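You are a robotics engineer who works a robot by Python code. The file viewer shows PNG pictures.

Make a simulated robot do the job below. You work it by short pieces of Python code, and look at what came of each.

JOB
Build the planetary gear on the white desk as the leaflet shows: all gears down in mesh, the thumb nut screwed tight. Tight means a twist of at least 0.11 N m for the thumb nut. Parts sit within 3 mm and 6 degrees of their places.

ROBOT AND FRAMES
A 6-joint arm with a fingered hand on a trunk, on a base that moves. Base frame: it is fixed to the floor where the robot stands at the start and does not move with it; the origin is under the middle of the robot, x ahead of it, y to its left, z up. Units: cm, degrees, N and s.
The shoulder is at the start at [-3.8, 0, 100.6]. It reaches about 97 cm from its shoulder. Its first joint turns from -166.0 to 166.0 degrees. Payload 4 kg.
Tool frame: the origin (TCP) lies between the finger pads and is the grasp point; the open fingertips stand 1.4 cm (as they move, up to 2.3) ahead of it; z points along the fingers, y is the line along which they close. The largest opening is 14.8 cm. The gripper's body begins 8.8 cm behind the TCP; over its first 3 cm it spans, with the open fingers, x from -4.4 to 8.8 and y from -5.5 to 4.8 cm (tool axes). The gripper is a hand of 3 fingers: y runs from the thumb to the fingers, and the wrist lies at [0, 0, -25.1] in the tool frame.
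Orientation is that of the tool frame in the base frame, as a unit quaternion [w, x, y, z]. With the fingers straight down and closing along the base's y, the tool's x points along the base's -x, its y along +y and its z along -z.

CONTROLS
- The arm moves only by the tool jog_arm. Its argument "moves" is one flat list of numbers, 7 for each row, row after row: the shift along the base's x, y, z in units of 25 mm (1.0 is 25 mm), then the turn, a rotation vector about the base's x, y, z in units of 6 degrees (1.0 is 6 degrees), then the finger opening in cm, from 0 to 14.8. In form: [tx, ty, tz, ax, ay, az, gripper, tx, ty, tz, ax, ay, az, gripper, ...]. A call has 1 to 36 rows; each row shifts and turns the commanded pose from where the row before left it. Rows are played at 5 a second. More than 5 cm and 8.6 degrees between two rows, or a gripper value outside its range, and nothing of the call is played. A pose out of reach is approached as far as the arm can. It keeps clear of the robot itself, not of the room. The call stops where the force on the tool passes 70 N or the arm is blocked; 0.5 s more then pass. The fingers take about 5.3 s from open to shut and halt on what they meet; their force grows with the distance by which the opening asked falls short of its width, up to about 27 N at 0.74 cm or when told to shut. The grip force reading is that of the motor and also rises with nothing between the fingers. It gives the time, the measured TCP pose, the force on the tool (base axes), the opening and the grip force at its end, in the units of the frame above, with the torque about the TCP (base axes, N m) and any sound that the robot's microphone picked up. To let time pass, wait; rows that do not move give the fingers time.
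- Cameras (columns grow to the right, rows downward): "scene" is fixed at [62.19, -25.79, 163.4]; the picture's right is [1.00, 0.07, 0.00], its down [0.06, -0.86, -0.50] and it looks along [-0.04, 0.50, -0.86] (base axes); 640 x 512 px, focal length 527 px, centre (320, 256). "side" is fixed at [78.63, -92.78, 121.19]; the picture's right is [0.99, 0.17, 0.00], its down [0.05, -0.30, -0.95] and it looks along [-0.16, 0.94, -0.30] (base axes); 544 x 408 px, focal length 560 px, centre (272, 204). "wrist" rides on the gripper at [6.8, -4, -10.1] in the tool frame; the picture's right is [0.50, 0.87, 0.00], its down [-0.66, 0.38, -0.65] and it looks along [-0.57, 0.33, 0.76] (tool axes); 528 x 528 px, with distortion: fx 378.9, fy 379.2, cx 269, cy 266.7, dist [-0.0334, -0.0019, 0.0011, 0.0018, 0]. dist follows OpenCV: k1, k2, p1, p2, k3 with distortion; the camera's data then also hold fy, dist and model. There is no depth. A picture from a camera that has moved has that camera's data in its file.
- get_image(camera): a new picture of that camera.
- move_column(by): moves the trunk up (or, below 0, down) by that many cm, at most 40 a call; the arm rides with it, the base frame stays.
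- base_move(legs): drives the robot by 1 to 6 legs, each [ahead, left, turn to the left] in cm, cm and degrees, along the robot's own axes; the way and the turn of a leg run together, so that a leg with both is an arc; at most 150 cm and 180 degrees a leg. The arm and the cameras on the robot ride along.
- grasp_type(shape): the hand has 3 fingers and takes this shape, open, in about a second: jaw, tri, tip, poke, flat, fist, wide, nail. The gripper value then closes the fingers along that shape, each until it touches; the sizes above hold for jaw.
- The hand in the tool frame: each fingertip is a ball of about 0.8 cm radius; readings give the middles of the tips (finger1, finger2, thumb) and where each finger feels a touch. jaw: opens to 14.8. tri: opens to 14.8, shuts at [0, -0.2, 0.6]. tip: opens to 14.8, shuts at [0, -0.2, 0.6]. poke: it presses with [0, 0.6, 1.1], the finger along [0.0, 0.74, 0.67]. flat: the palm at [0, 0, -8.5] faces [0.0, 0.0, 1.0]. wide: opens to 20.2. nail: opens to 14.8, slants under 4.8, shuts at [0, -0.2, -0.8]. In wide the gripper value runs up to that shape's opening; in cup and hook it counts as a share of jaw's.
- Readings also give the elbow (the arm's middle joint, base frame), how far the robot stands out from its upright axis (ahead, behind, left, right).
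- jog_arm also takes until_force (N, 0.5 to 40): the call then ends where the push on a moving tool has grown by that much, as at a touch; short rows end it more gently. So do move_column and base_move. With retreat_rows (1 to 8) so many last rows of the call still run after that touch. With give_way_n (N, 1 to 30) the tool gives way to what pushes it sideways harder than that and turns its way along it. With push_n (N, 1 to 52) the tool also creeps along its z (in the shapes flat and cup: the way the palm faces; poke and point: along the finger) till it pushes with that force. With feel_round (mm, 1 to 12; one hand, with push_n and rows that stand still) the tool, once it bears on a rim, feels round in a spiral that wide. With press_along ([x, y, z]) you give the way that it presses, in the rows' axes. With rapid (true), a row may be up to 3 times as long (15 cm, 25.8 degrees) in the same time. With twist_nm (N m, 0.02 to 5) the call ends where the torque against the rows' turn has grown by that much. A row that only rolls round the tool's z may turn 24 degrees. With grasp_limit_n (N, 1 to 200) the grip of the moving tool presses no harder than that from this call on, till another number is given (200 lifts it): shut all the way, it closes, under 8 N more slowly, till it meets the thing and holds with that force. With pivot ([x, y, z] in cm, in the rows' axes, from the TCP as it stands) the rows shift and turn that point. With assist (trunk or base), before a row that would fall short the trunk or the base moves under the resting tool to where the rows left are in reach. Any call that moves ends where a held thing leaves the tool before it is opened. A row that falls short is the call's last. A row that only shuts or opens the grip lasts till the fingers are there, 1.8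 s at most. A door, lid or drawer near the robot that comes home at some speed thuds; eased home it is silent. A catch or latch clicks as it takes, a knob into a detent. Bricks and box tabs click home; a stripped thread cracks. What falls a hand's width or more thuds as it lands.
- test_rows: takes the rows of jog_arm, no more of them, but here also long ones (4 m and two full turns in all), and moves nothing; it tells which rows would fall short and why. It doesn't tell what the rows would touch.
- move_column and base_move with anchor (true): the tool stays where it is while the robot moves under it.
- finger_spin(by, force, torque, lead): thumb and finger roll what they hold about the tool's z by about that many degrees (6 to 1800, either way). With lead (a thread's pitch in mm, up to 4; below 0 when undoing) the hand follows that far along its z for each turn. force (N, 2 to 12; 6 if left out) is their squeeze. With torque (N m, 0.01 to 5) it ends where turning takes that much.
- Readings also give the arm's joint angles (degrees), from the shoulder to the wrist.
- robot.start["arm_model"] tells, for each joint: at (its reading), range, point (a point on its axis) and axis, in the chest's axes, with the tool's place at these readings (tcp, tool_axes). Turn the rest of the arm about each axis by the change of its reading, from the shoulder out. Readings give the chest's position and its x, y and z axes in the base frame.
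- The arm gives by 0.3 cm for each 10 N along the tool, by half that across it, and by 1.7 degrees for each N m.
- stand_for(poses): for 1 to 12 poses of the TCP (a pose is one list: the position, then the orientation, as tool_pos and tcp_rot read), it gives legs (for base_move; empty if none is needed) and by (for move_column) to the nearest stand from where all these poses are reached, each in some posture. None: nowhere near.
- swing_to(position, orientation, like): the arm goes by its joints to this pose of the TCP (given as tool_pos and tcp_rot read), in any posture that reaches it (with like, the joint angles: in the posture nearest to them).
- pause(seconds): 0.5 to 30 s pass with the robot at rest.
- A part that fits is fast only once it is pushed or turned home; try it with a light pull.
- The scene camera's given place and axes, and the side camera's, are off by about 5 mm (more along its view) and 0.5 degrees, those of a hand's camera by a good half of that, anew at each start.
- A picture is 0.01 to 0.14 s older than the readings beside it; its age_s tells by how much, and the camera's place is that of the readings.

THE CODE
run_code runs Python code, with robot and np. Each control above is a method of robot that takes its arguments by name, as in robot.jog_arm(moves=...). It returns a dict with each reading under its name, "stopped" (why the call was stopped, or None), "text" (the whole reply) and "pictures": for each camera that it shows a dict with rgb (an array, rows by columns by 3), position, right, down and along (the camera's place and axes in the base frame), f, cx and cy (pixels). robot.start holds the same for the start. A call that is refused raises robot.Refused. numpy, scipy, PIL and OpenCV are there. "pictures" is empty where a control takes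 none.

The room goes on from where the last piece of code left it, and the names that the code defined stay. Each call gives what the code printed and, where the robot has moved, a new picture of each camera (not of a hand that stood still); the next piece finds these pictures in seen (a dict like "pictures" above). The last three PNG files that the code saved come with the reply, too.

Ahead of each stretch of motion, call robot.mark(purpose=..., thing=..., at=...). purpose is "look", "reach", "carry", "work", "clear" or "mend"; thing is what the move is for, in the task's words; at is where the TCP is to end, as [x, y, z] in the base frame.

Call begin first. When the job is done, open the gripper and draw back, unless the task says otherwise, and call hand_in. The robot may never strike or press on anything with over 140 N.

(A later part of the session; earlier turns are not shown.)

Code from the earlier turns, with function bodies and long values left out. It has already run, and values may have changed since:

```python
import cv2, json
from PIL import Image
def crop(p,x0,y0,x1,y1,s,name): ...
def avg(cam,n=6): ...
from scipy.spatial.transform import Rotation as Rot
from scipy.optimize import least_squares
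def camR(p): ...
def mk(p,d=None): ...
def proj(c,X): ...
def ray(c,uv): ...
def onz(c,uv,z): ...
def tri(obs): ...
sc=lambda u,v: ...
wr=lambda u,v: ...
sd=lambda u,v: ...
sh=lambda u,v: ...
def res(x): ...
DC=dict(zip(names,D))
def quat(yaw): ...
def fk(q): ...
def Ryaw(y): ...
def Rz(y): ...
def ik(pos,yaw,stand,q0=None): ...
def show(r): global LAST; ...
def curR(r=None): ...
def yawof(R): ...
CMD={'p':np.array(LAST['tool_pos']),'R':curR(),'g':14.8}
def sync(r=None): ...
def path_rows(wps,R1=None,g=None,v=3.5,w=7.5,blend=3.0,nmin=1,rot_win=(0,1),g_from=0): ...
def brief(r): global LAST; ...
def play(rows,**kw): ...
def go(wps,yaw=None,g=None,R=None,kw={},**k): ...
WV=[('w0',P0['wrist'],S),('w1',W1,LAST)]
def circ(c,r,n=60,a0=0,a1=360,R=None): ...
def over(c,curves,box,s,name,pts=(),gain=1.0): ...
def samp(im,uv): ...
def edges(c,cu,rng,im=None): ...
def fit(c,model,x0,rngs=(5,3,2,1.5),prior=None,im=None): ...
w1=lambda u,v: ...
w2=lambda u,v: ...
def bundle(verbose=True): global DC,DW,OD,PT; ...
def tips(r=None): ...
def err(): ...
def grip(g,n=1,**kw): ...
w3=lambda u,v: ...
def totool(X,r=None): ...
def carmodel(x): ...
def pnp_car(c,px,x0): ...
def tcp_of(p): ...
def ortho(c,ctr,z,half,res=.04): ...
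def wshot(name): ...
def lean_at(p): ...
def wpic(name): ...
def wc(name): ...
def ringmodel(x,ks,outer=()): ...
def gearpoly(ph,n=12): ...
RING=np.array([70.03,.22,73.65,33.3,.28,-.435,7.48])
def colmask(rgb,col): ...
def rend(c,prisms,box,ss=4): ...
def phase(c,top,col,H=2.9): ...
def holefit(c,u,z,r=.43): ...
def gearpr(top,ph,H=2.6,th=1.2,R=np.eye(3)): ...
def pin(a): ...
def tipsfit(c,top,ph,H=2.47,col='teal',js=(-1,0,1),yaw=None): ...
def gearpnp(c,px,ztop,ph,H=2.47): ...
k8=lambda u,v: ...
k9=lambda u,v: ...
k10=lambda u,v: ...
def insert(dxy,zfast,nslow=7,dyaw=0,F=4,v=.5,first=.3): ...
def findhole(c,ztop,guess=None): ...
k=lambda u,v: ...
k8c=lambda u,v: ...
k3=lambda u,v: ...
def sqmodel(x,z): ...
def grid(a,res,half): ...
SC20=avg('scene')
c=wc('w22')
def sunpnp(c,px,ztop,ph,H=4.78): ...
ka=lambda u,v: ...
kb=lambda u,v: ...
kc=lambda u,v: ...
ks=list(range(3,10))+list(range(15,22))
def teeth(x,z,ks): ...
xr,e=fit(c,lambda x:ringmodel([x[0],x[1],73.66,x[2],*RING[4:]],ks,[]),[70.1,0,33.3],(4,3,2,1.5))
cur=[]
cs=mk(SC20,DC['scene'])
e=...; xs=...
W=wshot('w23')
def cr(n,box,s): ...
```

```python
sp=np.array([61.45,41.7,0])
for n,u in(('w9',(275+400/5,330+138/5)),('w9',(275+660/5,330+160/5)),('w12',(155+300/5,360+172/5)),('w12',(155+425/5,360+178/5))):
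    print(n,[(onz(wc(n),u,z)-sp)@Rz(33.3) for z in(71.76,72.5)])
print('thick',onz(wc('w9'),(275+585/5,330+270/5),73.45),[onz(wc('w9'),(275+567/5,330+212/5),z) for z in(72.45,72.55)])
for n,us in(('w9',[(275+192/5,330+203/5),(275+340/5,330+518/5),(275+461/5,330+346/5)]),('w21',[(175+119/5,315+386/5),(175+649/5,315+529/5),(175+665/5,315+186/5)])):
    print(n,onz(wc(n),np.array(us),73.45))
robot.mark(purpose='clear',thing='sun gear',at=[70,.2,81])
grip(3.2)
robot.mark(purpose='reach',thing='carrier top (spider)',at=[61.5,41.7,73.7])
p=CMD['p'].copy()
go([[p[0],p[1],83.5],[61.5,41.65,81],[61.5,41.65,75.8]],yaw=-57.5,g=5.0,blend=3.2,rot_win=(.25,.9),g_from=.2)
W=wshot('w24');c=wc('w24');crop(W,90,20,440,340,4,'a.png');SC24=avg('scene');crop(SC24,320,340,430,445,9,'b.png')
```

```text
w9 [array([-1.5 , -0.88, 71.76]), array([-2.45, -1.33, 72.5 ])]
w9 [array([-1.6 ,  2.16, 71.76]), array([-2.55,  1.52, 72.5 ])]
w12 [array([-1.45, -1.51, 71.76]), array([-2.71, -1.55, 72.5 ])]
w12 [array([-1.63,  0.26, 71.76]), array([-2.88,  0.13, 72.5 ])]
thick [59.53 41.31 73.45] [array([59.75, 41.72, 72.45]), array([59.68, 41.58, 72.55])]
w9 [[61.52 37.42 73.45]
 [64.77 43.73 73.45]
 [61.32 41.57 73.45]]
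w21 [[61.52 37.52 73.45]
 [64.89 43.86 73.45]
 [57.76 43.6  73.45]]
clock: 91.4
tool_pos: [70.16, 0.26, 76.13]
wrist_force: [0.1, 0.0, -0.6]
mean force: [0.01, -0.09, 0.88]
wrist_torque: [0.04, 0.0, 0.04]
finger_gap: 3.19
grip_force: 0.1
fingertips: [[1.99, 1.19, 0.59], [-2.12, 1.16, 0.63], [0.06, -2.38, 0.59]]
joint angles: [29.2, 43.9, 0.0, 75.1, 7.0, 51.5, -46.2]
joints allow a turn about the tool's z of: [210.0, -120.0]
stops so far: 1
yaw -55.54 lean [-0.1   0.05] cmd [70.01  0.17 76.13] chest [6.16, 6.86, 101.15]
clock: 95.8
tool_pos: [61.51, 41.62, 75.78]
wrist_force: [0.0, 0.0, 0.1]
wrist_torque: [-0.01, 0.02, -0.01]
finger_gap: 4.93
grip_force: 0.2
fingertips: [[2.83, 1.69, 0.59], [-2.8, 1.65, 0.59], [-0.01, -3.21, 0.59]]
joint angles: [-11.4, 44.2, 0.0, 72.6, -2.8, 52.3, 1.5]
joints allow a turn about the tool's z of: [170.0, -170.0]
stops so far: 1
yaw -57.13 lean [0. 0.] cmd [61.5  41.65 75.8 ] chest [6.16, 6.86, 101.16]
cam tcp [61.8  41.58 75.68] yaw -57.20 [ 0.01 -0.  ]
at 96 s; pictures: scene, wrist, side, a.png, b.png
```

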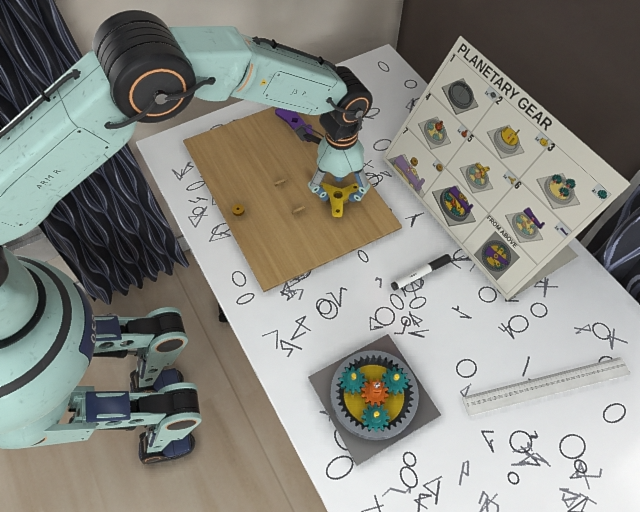

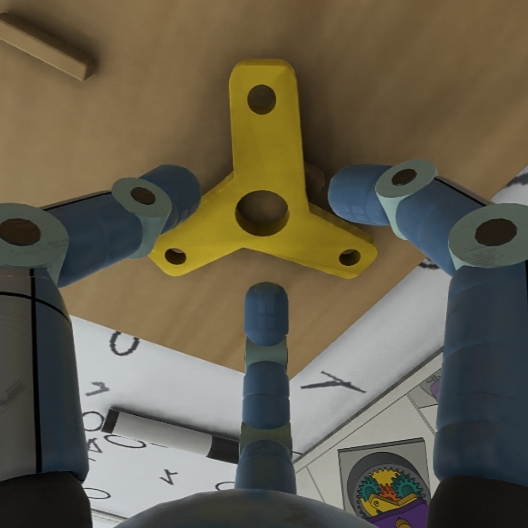

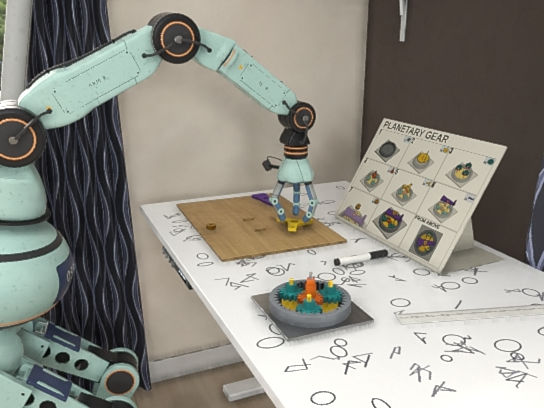

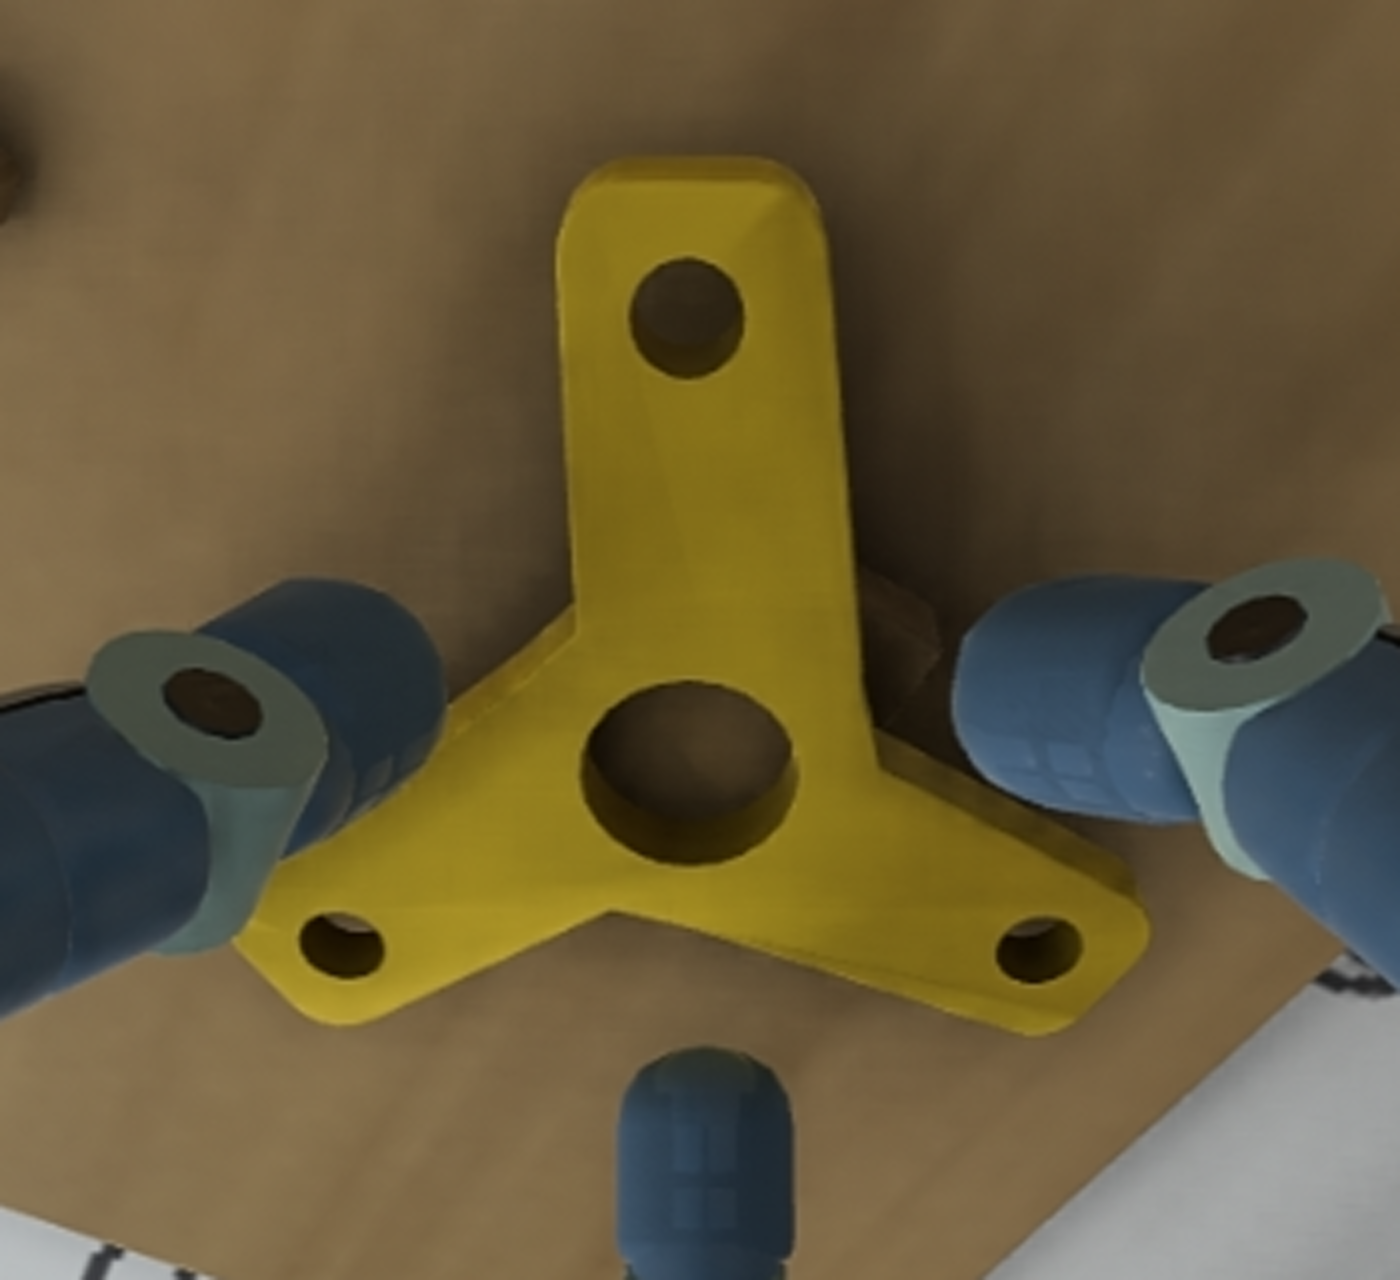

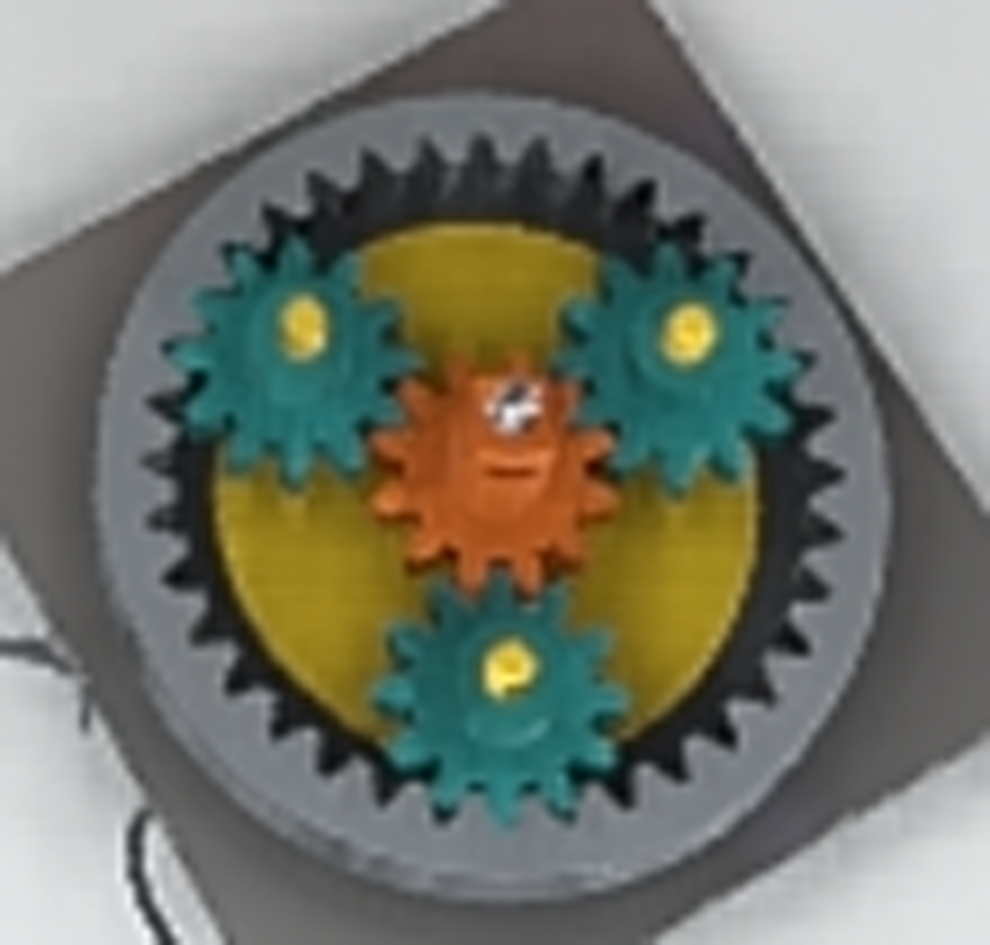

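```python
def spmodel(x):
    R=Rot.from_rotvec(np.radians([x[4],x[5],0])).as_matrix()@Rz(x[3]);o=np.array(x[:3])
    return [circ(o,x[6],50,R=R)]+[circ(o+R@Rz(a)@[4.2,0,0],x[7],26,R=R) for a in(0,120,240)]
k4=lambda u,v:(90+u/4,20+v/4)
def spinit(c,px,x0):
    f=lambda x:(proj(c,np.array([x[:3]]+[x[:3]+Rz(x[3]+a)@[4.2,0,0] for a in(0,120,240)]))-px).ravel()
    return least_squares(f,x0).x
x=spinit(c,np.array([k4(690,773),k4(1039,950),k4(687,318),k4(342,946)]),[61.5,41.6,73.45,32.5]);print(x)
x,e=fit(c,spmodel,[*x,0,0,1.03,.44],(3,2,1.5));print(x,e);SPX=x
L=lambda u,z=None:(onz(c,k4(*u),x[2] if z is None else z)-x[:3])[:2]
for cn,a,b in(((611,909),(420,1000),(900,996)),((879,768),(1110,893),(858,570)),((577,636),(562,330),(450,735))):
    C_=L(cn);d1=L(a)-C_;d2=L(b)-C_;d1/=np.linalg.norm(d1);d2/=np.linalg.norm(d2);ang=np.arccos(d1@d2);bis=(d1+d2)/np.linalg.norm(d1+d2);s_=C_+bis*.8/np.sin(ang/2)
    print('corner r %.2f a %.1f'%(np.hypot(*C_),np.degrees(np.arctan2(C_[1],C_[0]))),'open %.0f'%np.degrees(ang),'seat r %.2f a %.1f'%(np.hypot(*s_),np.degrees(np.arctan2(s_[1],s_[0]))),'bis %.0f'%np.degrees(np.arctan2(bis[1],bis[0])))
b_=L((940,655),x[2]-.9);print('block corner',np.hypot(*b_),np.degrees(np.arctan2(b_[1],b_[0])),np.r_[b_,0]@Rz(33.3))
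print('thickness',[(t,L((690,820),x[2]-t)@Rz(-27.5)[:2,0]) for t in(.8,.9,1.0)])
```

```text
[61.6  41.5  73.53 32.27]
[61.6  41.5  73.56 32.27  0.28  0.22  1.04  0.45] 0.09795717821300134
corner r 1.77 a -54.7 open 129 seat r 2.57 a -44.2 bis -23
corner r 1.80 a 66.0 open 130 seat r 2.60 a 75.9 bis 97
corner r 1.78 a -173.8 open 130 seat r 2.58 a -163.8 bis -143
block corner 2.5442710570256026 81.31559144191579 [1.7  1.89 0.  ]
thickness [(0.8, np.float64(1.0293796771337935)), (0.9, np.float64(1.0972593997515254)), (1.0, np.float64(1.1651391223692444))]
at 96 s; pictures: none, as the robot has not moved
```

```python
print('arm end',np.hypot(*L((690,181))),L((615,183))@Rz(152.3)[:2,:2],L((775,183))@Rz(152.3)[:2,:2])
robot.mark(purpose='reach',thing='carrier top (spider)',at=[61.55,41.5,73.8])
rows=path_rows([[61.55,41.5,75.55]],Ryaw(2.1),12.0,w=5.0)
play(rows+[[0,0,-.5/2.5,0,0,0,12]])
W=wshot('w25');c=wc('w25');x,e=fit(c,lambda x:spmodel([*x,0,0,1.04,.45]),SPX[:4],(8,5,3,2,1.5));print(x,e)
over(c,spmodel([*x,0,0,1.04,.45]),(20,30,508,400),3,'a.png',tips())
```

```text
arm end 5.185952331838639 [5.17 0.53] [ 5.18 -0.65]
clock: 98.7
tool_pos: [61.49, 41.54, 74.94]
wrist_force: [0.1, -0.2, -0.1]
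wrist_torque: [-0.01, -0.06, 0.03]
finger_gap: 12.0
grip_force: 0.0
fingertips: [[5.89, 3.4, 0.52], [-5.8, 3.43, 0.59], [-0.04, -6.8, 0.63]]
joint angles: [-11.2, 44.8, 0.0, 72.8, -2.5, 51.5, -58.3]
joints allow a turn about the tool's z of: [230.0, -110.0]
stops so far: 1
yaw 2.18 lean [-0.12  0.11] cmd [61.55 41.5  75.05] chest [6.17, 6.86, 101.15]
cam tcp [61.55 41.57 75.03] yaw 2.33 [-0.06  0.1 ]
[61.63 41.69 73.57 32.28] 0.1006643149431212
at 99 s; pictures: scene, wrist, side, a.png
```

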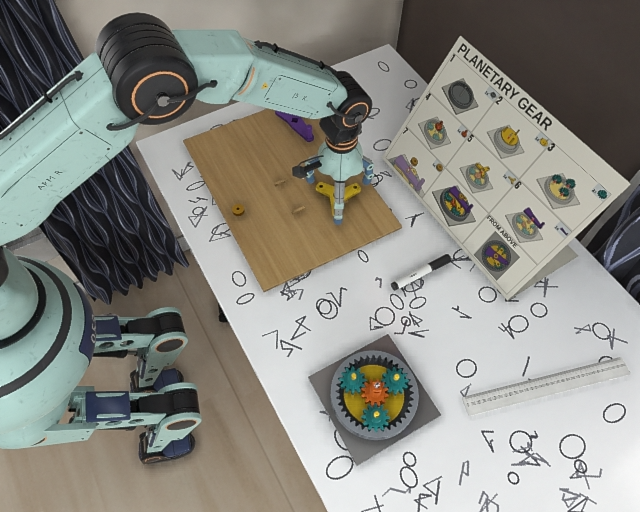

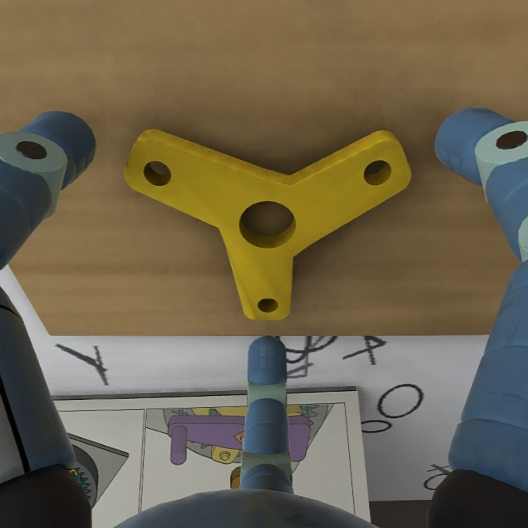

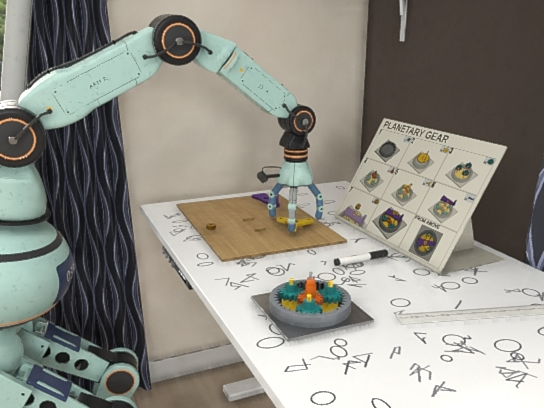

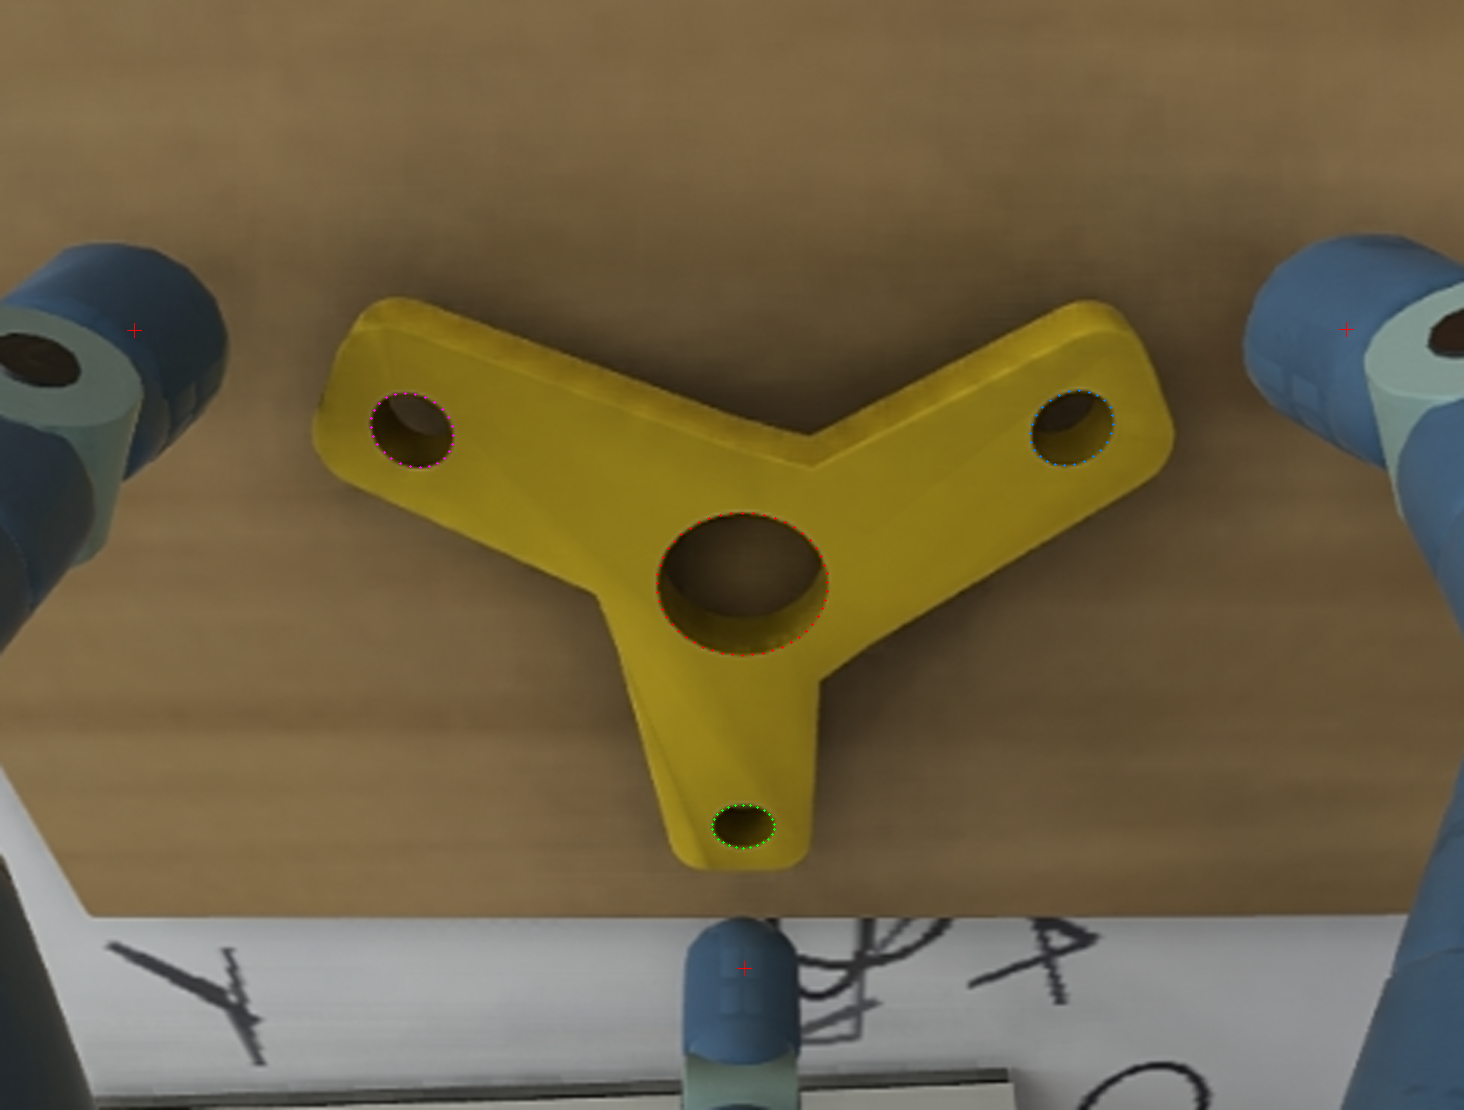

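```python
rows=path_rows([[61.61,41.6,73.76]],Ryaw(2.0),11.2,v=.8)+[[0,0,0,0,0,0,11.2]]+[[0,0,0,0,0,0,9.0]]*2
play(rows,grasp_limit_n=10)
W=wshot('w26');c=wc('w26');x,e=fit(c,lambda x:spmodel([*x,1.04,.45]),[*x[:4],0,0],(8,5,3,2,1.5));print(x,e)
over(c,spmodel([*x,1.04,.45]),(20,30,508,400),3,'a.png',tips())
```

```text
clock: 100.6
tool_pos: [61.66, 41.59, 73.67]
wrist_force: [-0.2, 0.0, 0.4]
mean force: [-0.02, -0.15, -0.36]
wrist_torque: [0.03, 0.01, -0.01]
finger_gap: 9.71
grip_force: 10.0
fingertips: [[4.95, 2.79, 0.57], [-4.82, 2.77, 0.61], [0.01, -6.0, 0.57]]
touch: [[4.54, 2.45, 0.55], [-4.35, 2.58, 0.65], [-0.06, -5.38, 0.47]]
joint angles: [-11.2, 46.1, 0.0, 72.5, -2.6, 50.5, -58.2]
joints allow a turn about the tool's z of: [230.0, -110.0]
stops so far: 1
yaw 2.06 lean [-0.12  0.11] cmd [61.61 41.6  73.76] chest [6.16, 6.86, 101.16]
cam tcp [61.59 41.58 73.57] yaw 2.20 [-0.03  0.16]
[61.66 41.48 73.6  34.72  0.37  0.34] 0.0987200809167534
at 101 s; pictures: scene, wrist, side, a.png
```

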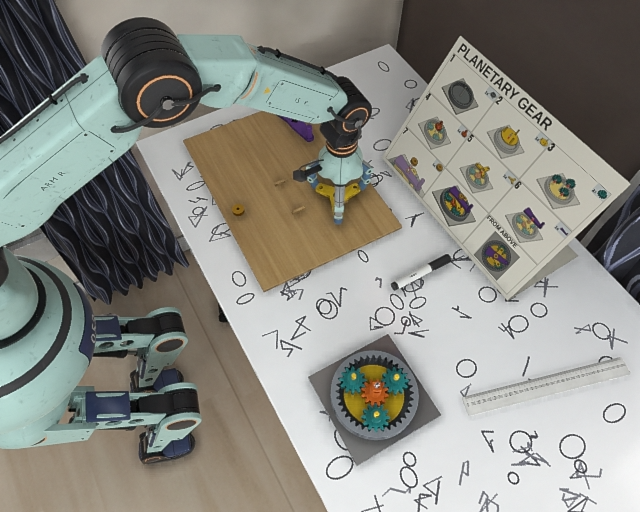

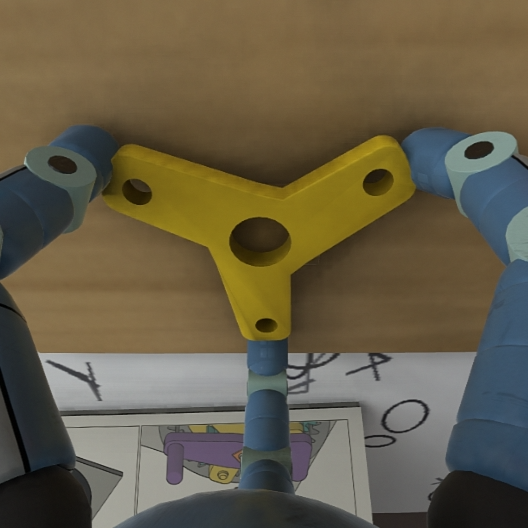

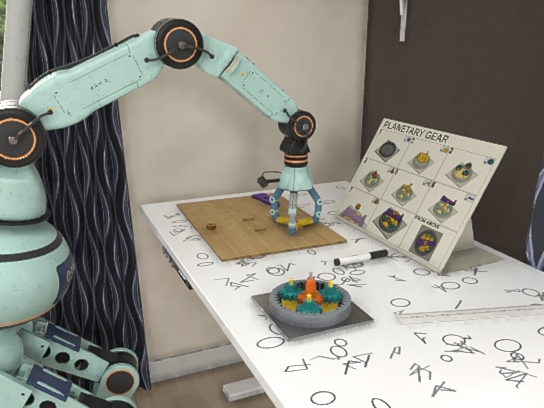

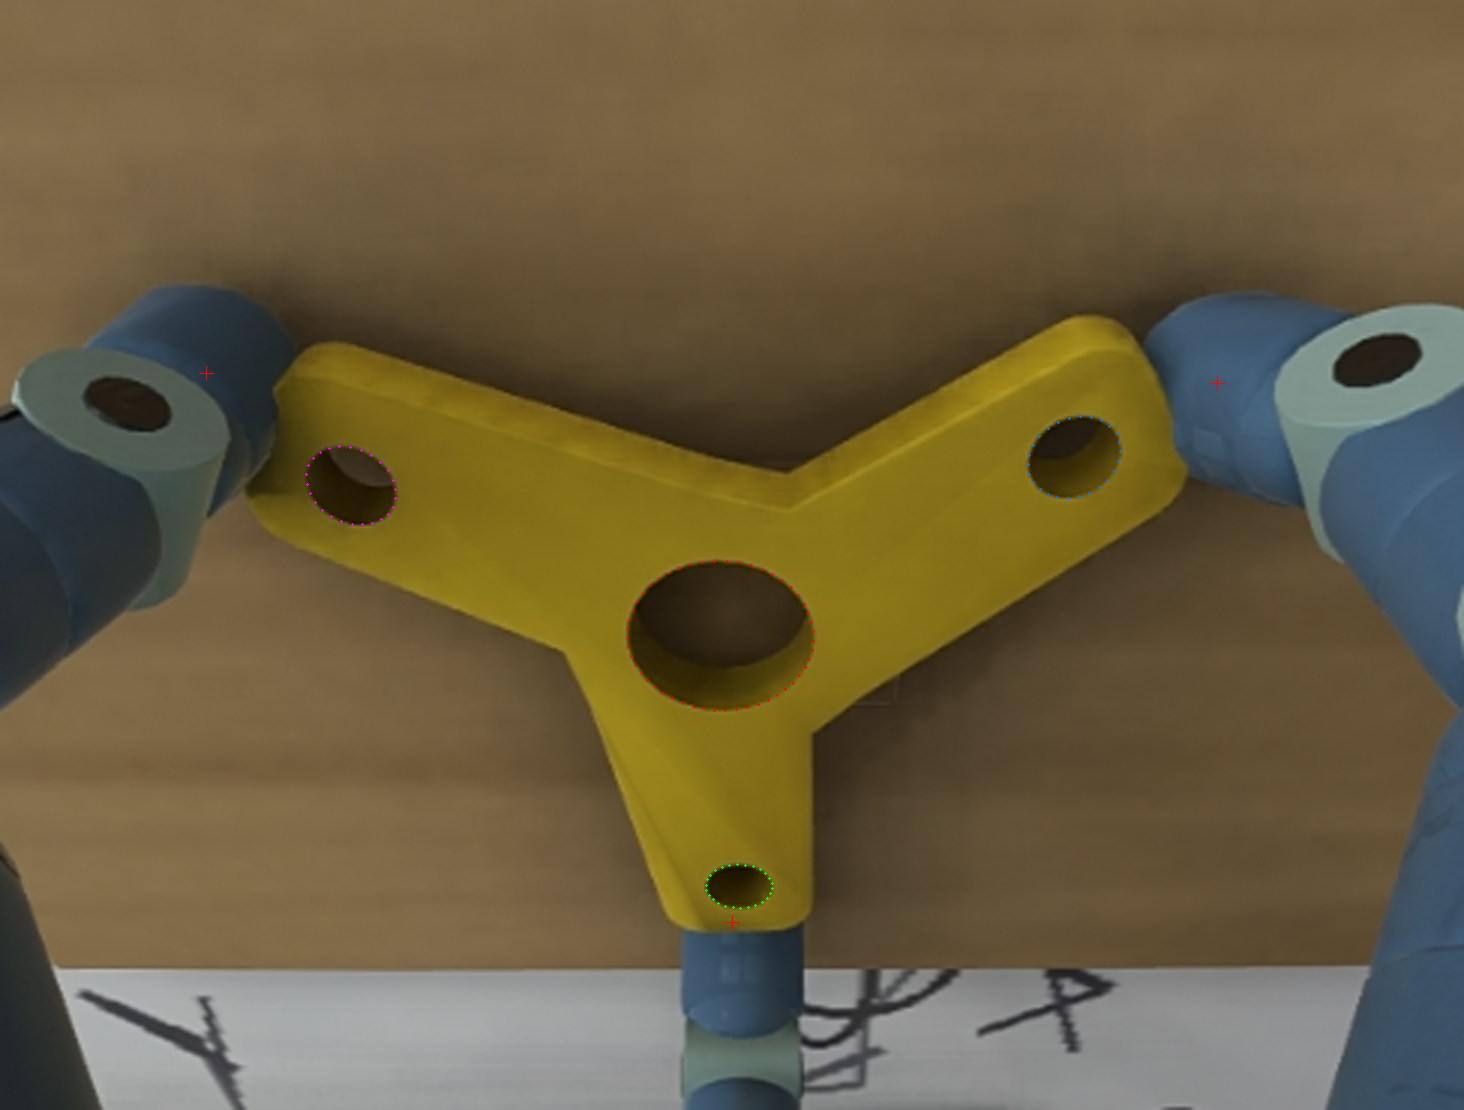

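```python
q=np.array([70.0,.32])
robot.mark(purpose='carry',thing='carrier top (spider)',at=[*q,76.1])
p=CMD['p'].copy()
go([[p[0],p[1],82],[*q,82.5],[*q,80.0]],yaw=.6,blend=4,rot_win=(.2,.9),v=3.5)
W=wshot('w27');c=wc('w27')
x,e=fit(c,lambda x:spmodel([*x,1.04,.45]),[70.05,.2,79.84,33.3,0,0],(8,5,3,2,1.5));print(x,e)
ks=list(range(15,22))+[3,4,5,6,7,8,28,29,30,31,32,33];xr,e=fit(c,lambda x:ringmodel([*x,*RING[4:]],ks[:7],[(160,185),(240,270)]),RING[:4],(5,3,2,1.5),prior=lambda y:(y[2]-73.68)*30);print(xr,e)
over(c,spmodel([*x,1.04,.45])+[np.concatenate(ringmodel([*xr,*RING[4:]],ks))],(60,0,470,360),3,'a.png')
```

```text
clock: 105.0
tool_pos: [70.09, 0.35, 79.93]
wrist_force: [0.3, 0.7, 0.3]
wrist_torque: [0.03, 0.03, 0.01]
finger_gap: 9.72
grip_force: 10.1
fingertips: [[4.86, 2.76, 0.56], [-4.91, 2.84, 0.55], [0.01, -6.0, 0.57]]
touch: [[4.53, 2.29, 0.66], [-4.28, 2.58, 0.58], [-0.18, -5.36, 0.43]]
joint angles: [29.3, 40.4, 0.0, 74.9, 6.3, 55.1, -101.8]
joints allow a turn about the tool's z of: [270.0, -70.0]
stops so far: 1
yaw 0.80 lean [-0.11 -0.34] cmd [70.    0.32 80.  ] chest [6.17, 6.86, 101.16]
cam tcp [70.08  0.37 79.78] yaw 0.77 [-0.04 -0.16]
[70.12  0.17 79.81 34.08 -0.13  0.33] 0.0872826778776318
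[70.06  0.19 73.83 33.24] 0.12587344902050684
at 105 s; pictures: scene, wrist, side, a.png
```

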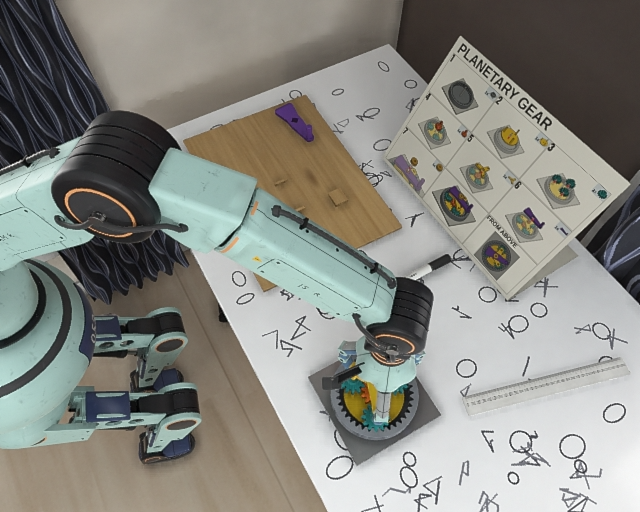

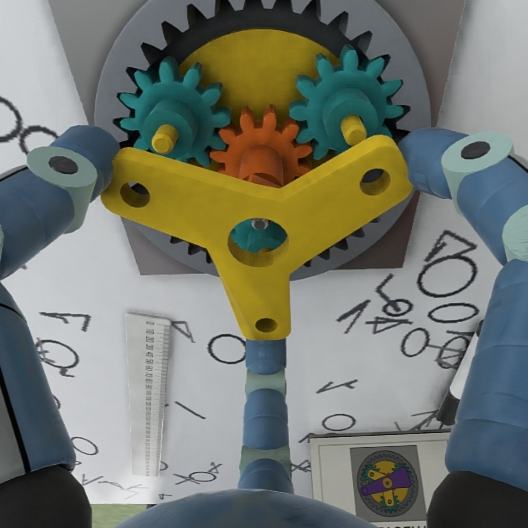

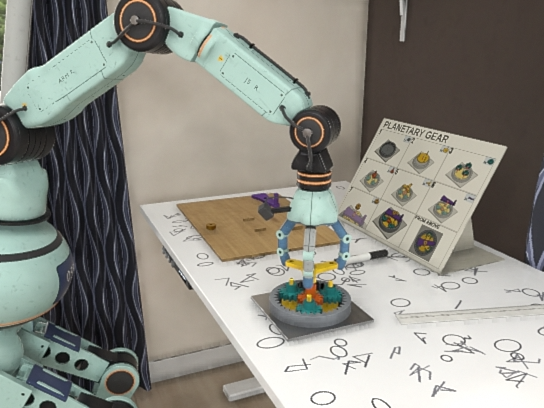

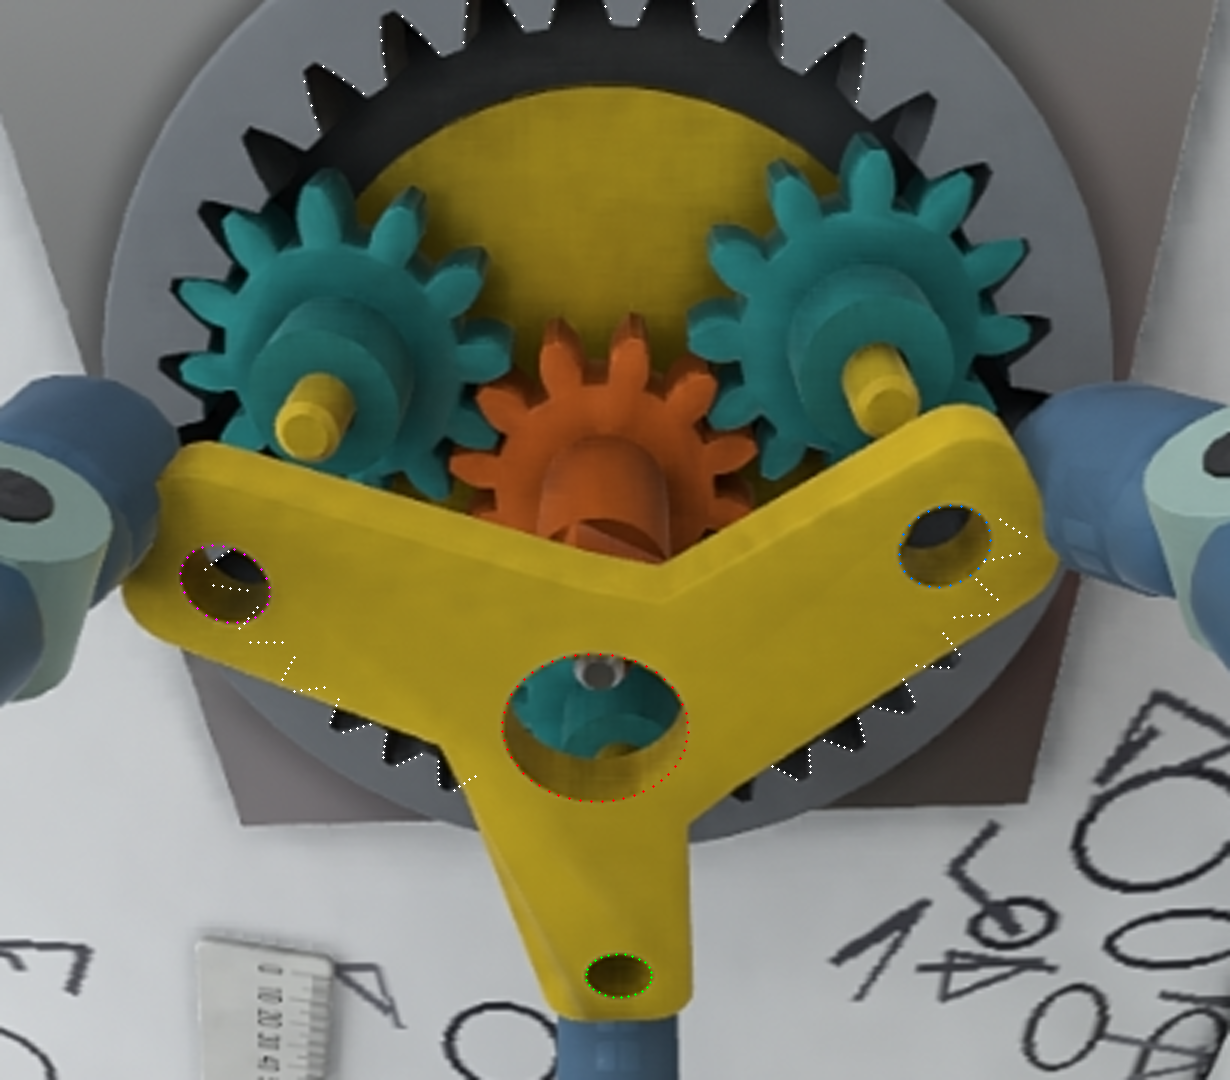

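```python
def pins2(c,u1,u2):
    f=lambda x:(proj(c,np.array([x[:3]+Rz(x[3]+a)@[4.2,0,0] for a in(120,240)]))-np.array([u1,u2])).ravel()
    return least_squares(f,[70,.2,76.2,33.3]).x
y=pins2(c,k(887,412),k(303,437));print(y)
d=np.array([(y[0]*.6+xr[0]*.4)-x[0],(y[1]*.6+xr[1]*.4)-x[1]]);dy=y[3]-x[3];print(d,dy)
assert np.linalg.norm(d)<.25 and abs(dy)<2
insert(d,76.6,dyaw=dy,nslow=6,v=.4)
W=wshot('w28');crop(W,60,0,470,380,3,'a.png');crop(avg('side'),255,235,365,335,10,'b.png')
```

```text
[70.08  0.16 76.31 33.17]
[-0.04 -0.  ] -0.9143754101579376
clock: 108.3
tool_pos: [70.01, 0.22, 76.01]
wrist_force: [0.1, -0.3, 1.1]
wrist_torque: [-0.06, -0.01, -0.01]
finger_gap: 9.62
grip_force: 9.5
fingertips: [[4.67, 2.82, 0.58], [-4.77, 2.68, 0.59], [-0.04, -5.89, 0.56]]
touch: [[4.3, 2.38, 0.61], [-4.3, 2.65, 0.62], [-0.26, -5.37, 0.6]]
joint angles: [29.1, 43.7, 0.0, 75.4, 7.1, 51.4, -101.7]
joints allow a turn about the tool's z of: [270.0, -70.0]
stops so far: 1
stopped in row 14: the force on the tool changed by as much as was asked; the commanded pose now lies on the row's line, as far along as the tool got
yaw -0.11 lean [-0.11  0.11] cmd [70.01  0.22 76.01] chest [6.15, 6.86, 101.15]
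cam tcp [70.01  0.36 75.98] yaw -0.09 [-0.02  0.2 ]
at 108 s; pictures: scene, wrist, side, a.png, b.png
```

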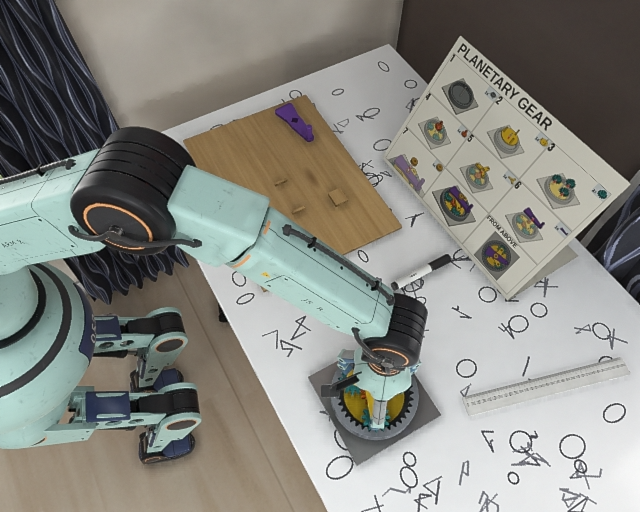

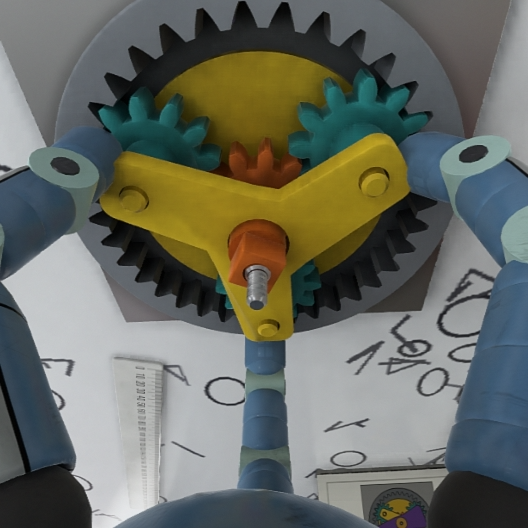

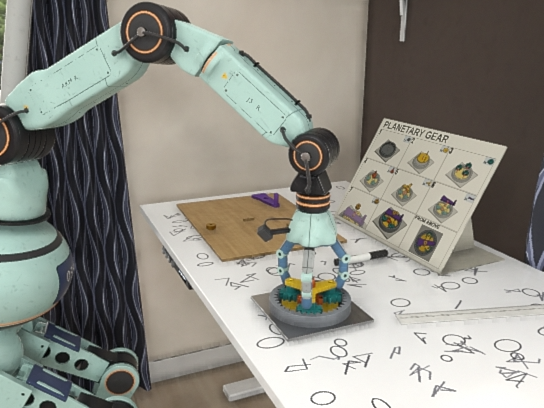

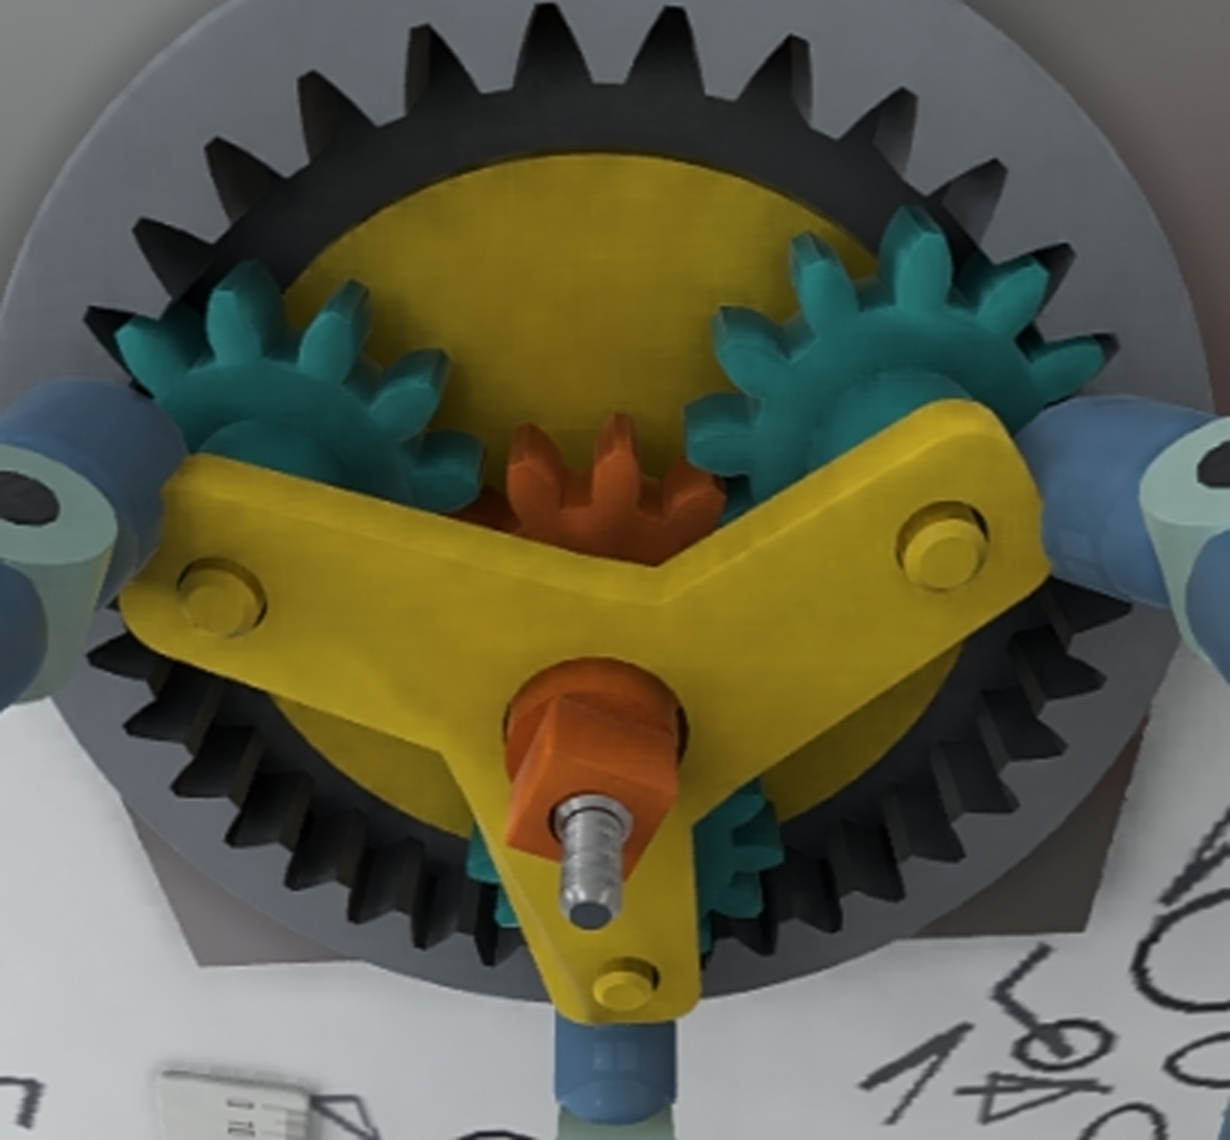

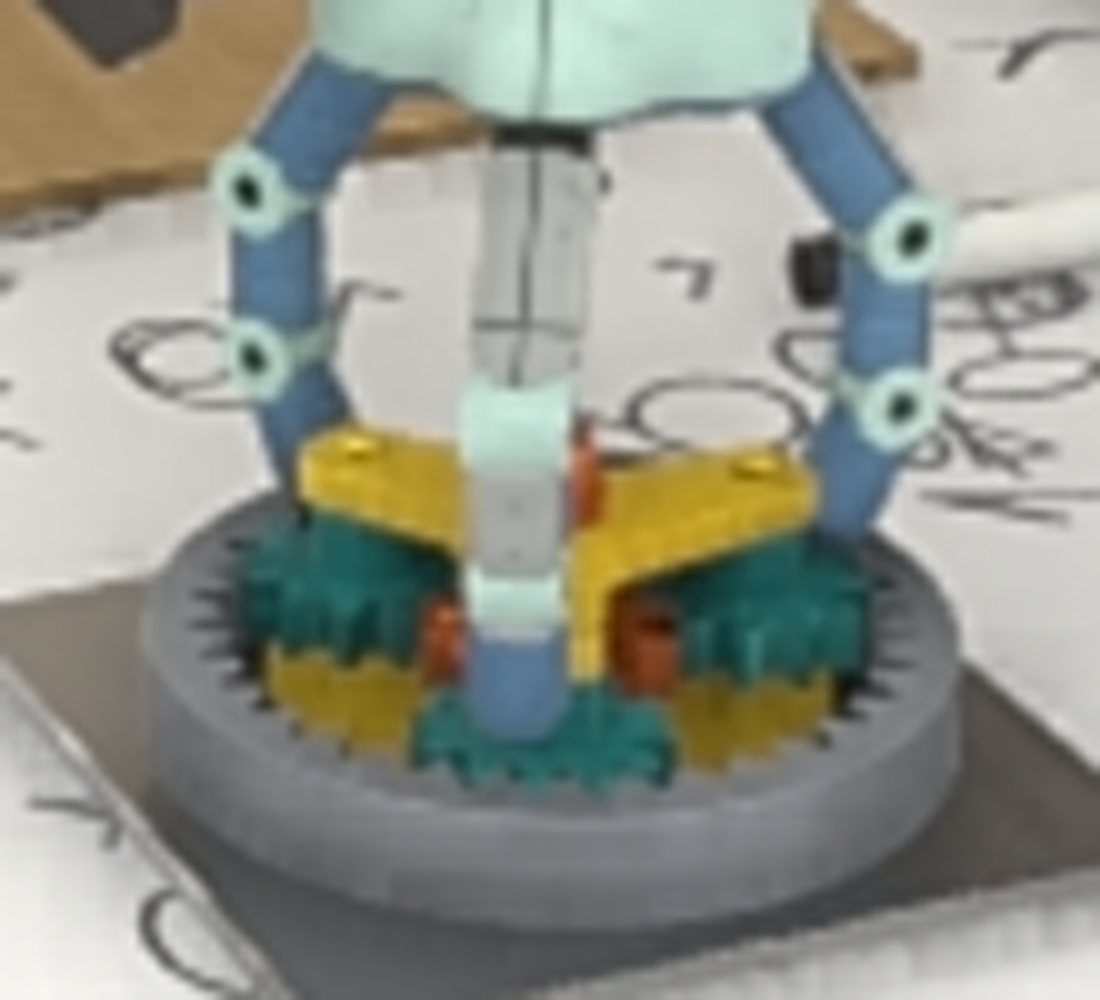

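```python
robot.mark(purpose='clear',thing='carrier top (spider)',at=[70,.3,81])
grip(11.3)
robot.mark(purpose='reach',thing='crank',at=[49.5,62.6,73.5])
p=CMD['p'].copy()
rows=path_rows([[p[0],p[1],83],[49.55,62.6,81],[49.55,62.6,75.4]],Ryaw(12.7),6.4,blend=3.2,rot_win=(.25,.9),g_from=.2,v=4)
t=robot.test_rows(moves=[float(x) for x in np.ravel(rows)])['text'];print(t);assert 'every row' in t
play(rows)
W=wshot('w29');c=wc('w29');crop(W,60,60,470,340,3,'a.png');SC29=avg('scene');crop(SC29,320,340,430,445,9,'b.png')
x,e=fit(c,lambda x:sqmodel(x,72.76),[50.25,63.15,-7,.71],(8,5,3,2,1.5));print(x,e)
Image.fromarray(grid(ortho(c,x[:2],72.76,8,.016),.016,8)).save('c.png')
```

```text
clock: 109.5
tool_pos: [70.01, 0.21, 75.96]
wrist_force: [1.0, -0.2, 0.4]
mean force: [-0.02, 0.04, 0.57]
wrist_torque: [0.0, -0.01, -0.03]
finger_gap: 11.32
grip_force: 0.1
fingertips: [[5.57, 3.15, 0.64], [-5.64, 3.22, 0.59], [-0.02, -6.49, 0.58]]
joint angles: [29.2, 43.8, 0.0, 75.4, 7.2, 51.4, -101.8]
joints allow a turn about the tool's z of: [270.0, -70.0]
stops so far: 1
yaw -0.11 lean [-0.11  0.23] cmd [69.96  0.32 76.  ] chest [6.16, 6.86, 101.16]
every row is in reach
fingertips at the last pose, as now bent (base frame): [[43.4, 64.4, 74.8], [54.4, 66.9, 74.8], [51.0, 56.2, 74.8]]
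clock: 115.1
tool_pos: [49.51, 62.56, 75.24]
wrist_force: [-0.5, -1.5, 0.2]
wrist_torque: [0.03, 0.0, 0.01]
finger_gap: 6.42
grip_force: 0.1
fingertips: [[3.38, 1.97, 0.61], [-3.45, 1.99, 0.54], [0.03, -4.04, 0.58]]
joint angles: [-32.4, 56.1, 0.0, 51.4, -6.8, 63.3, -46.1]
joints allow a turn about the tool's z of: [220.0, -120.0]
stops so far: 1
yaw 12.52 lean [ 0.01 -0.11] cmd [49.55 62.6  75.4 ] chest [6.16, 6.86, 101.16]
cam tcp [49.66 62.65 75.28] yaw 12.54 [ 0.01 -0.02]
[50.22 63.32 -6.21  0.72] 0.09316951980464369
at 115 s; pictures: scene, wrist, side, a.png, b.png, c.png
```

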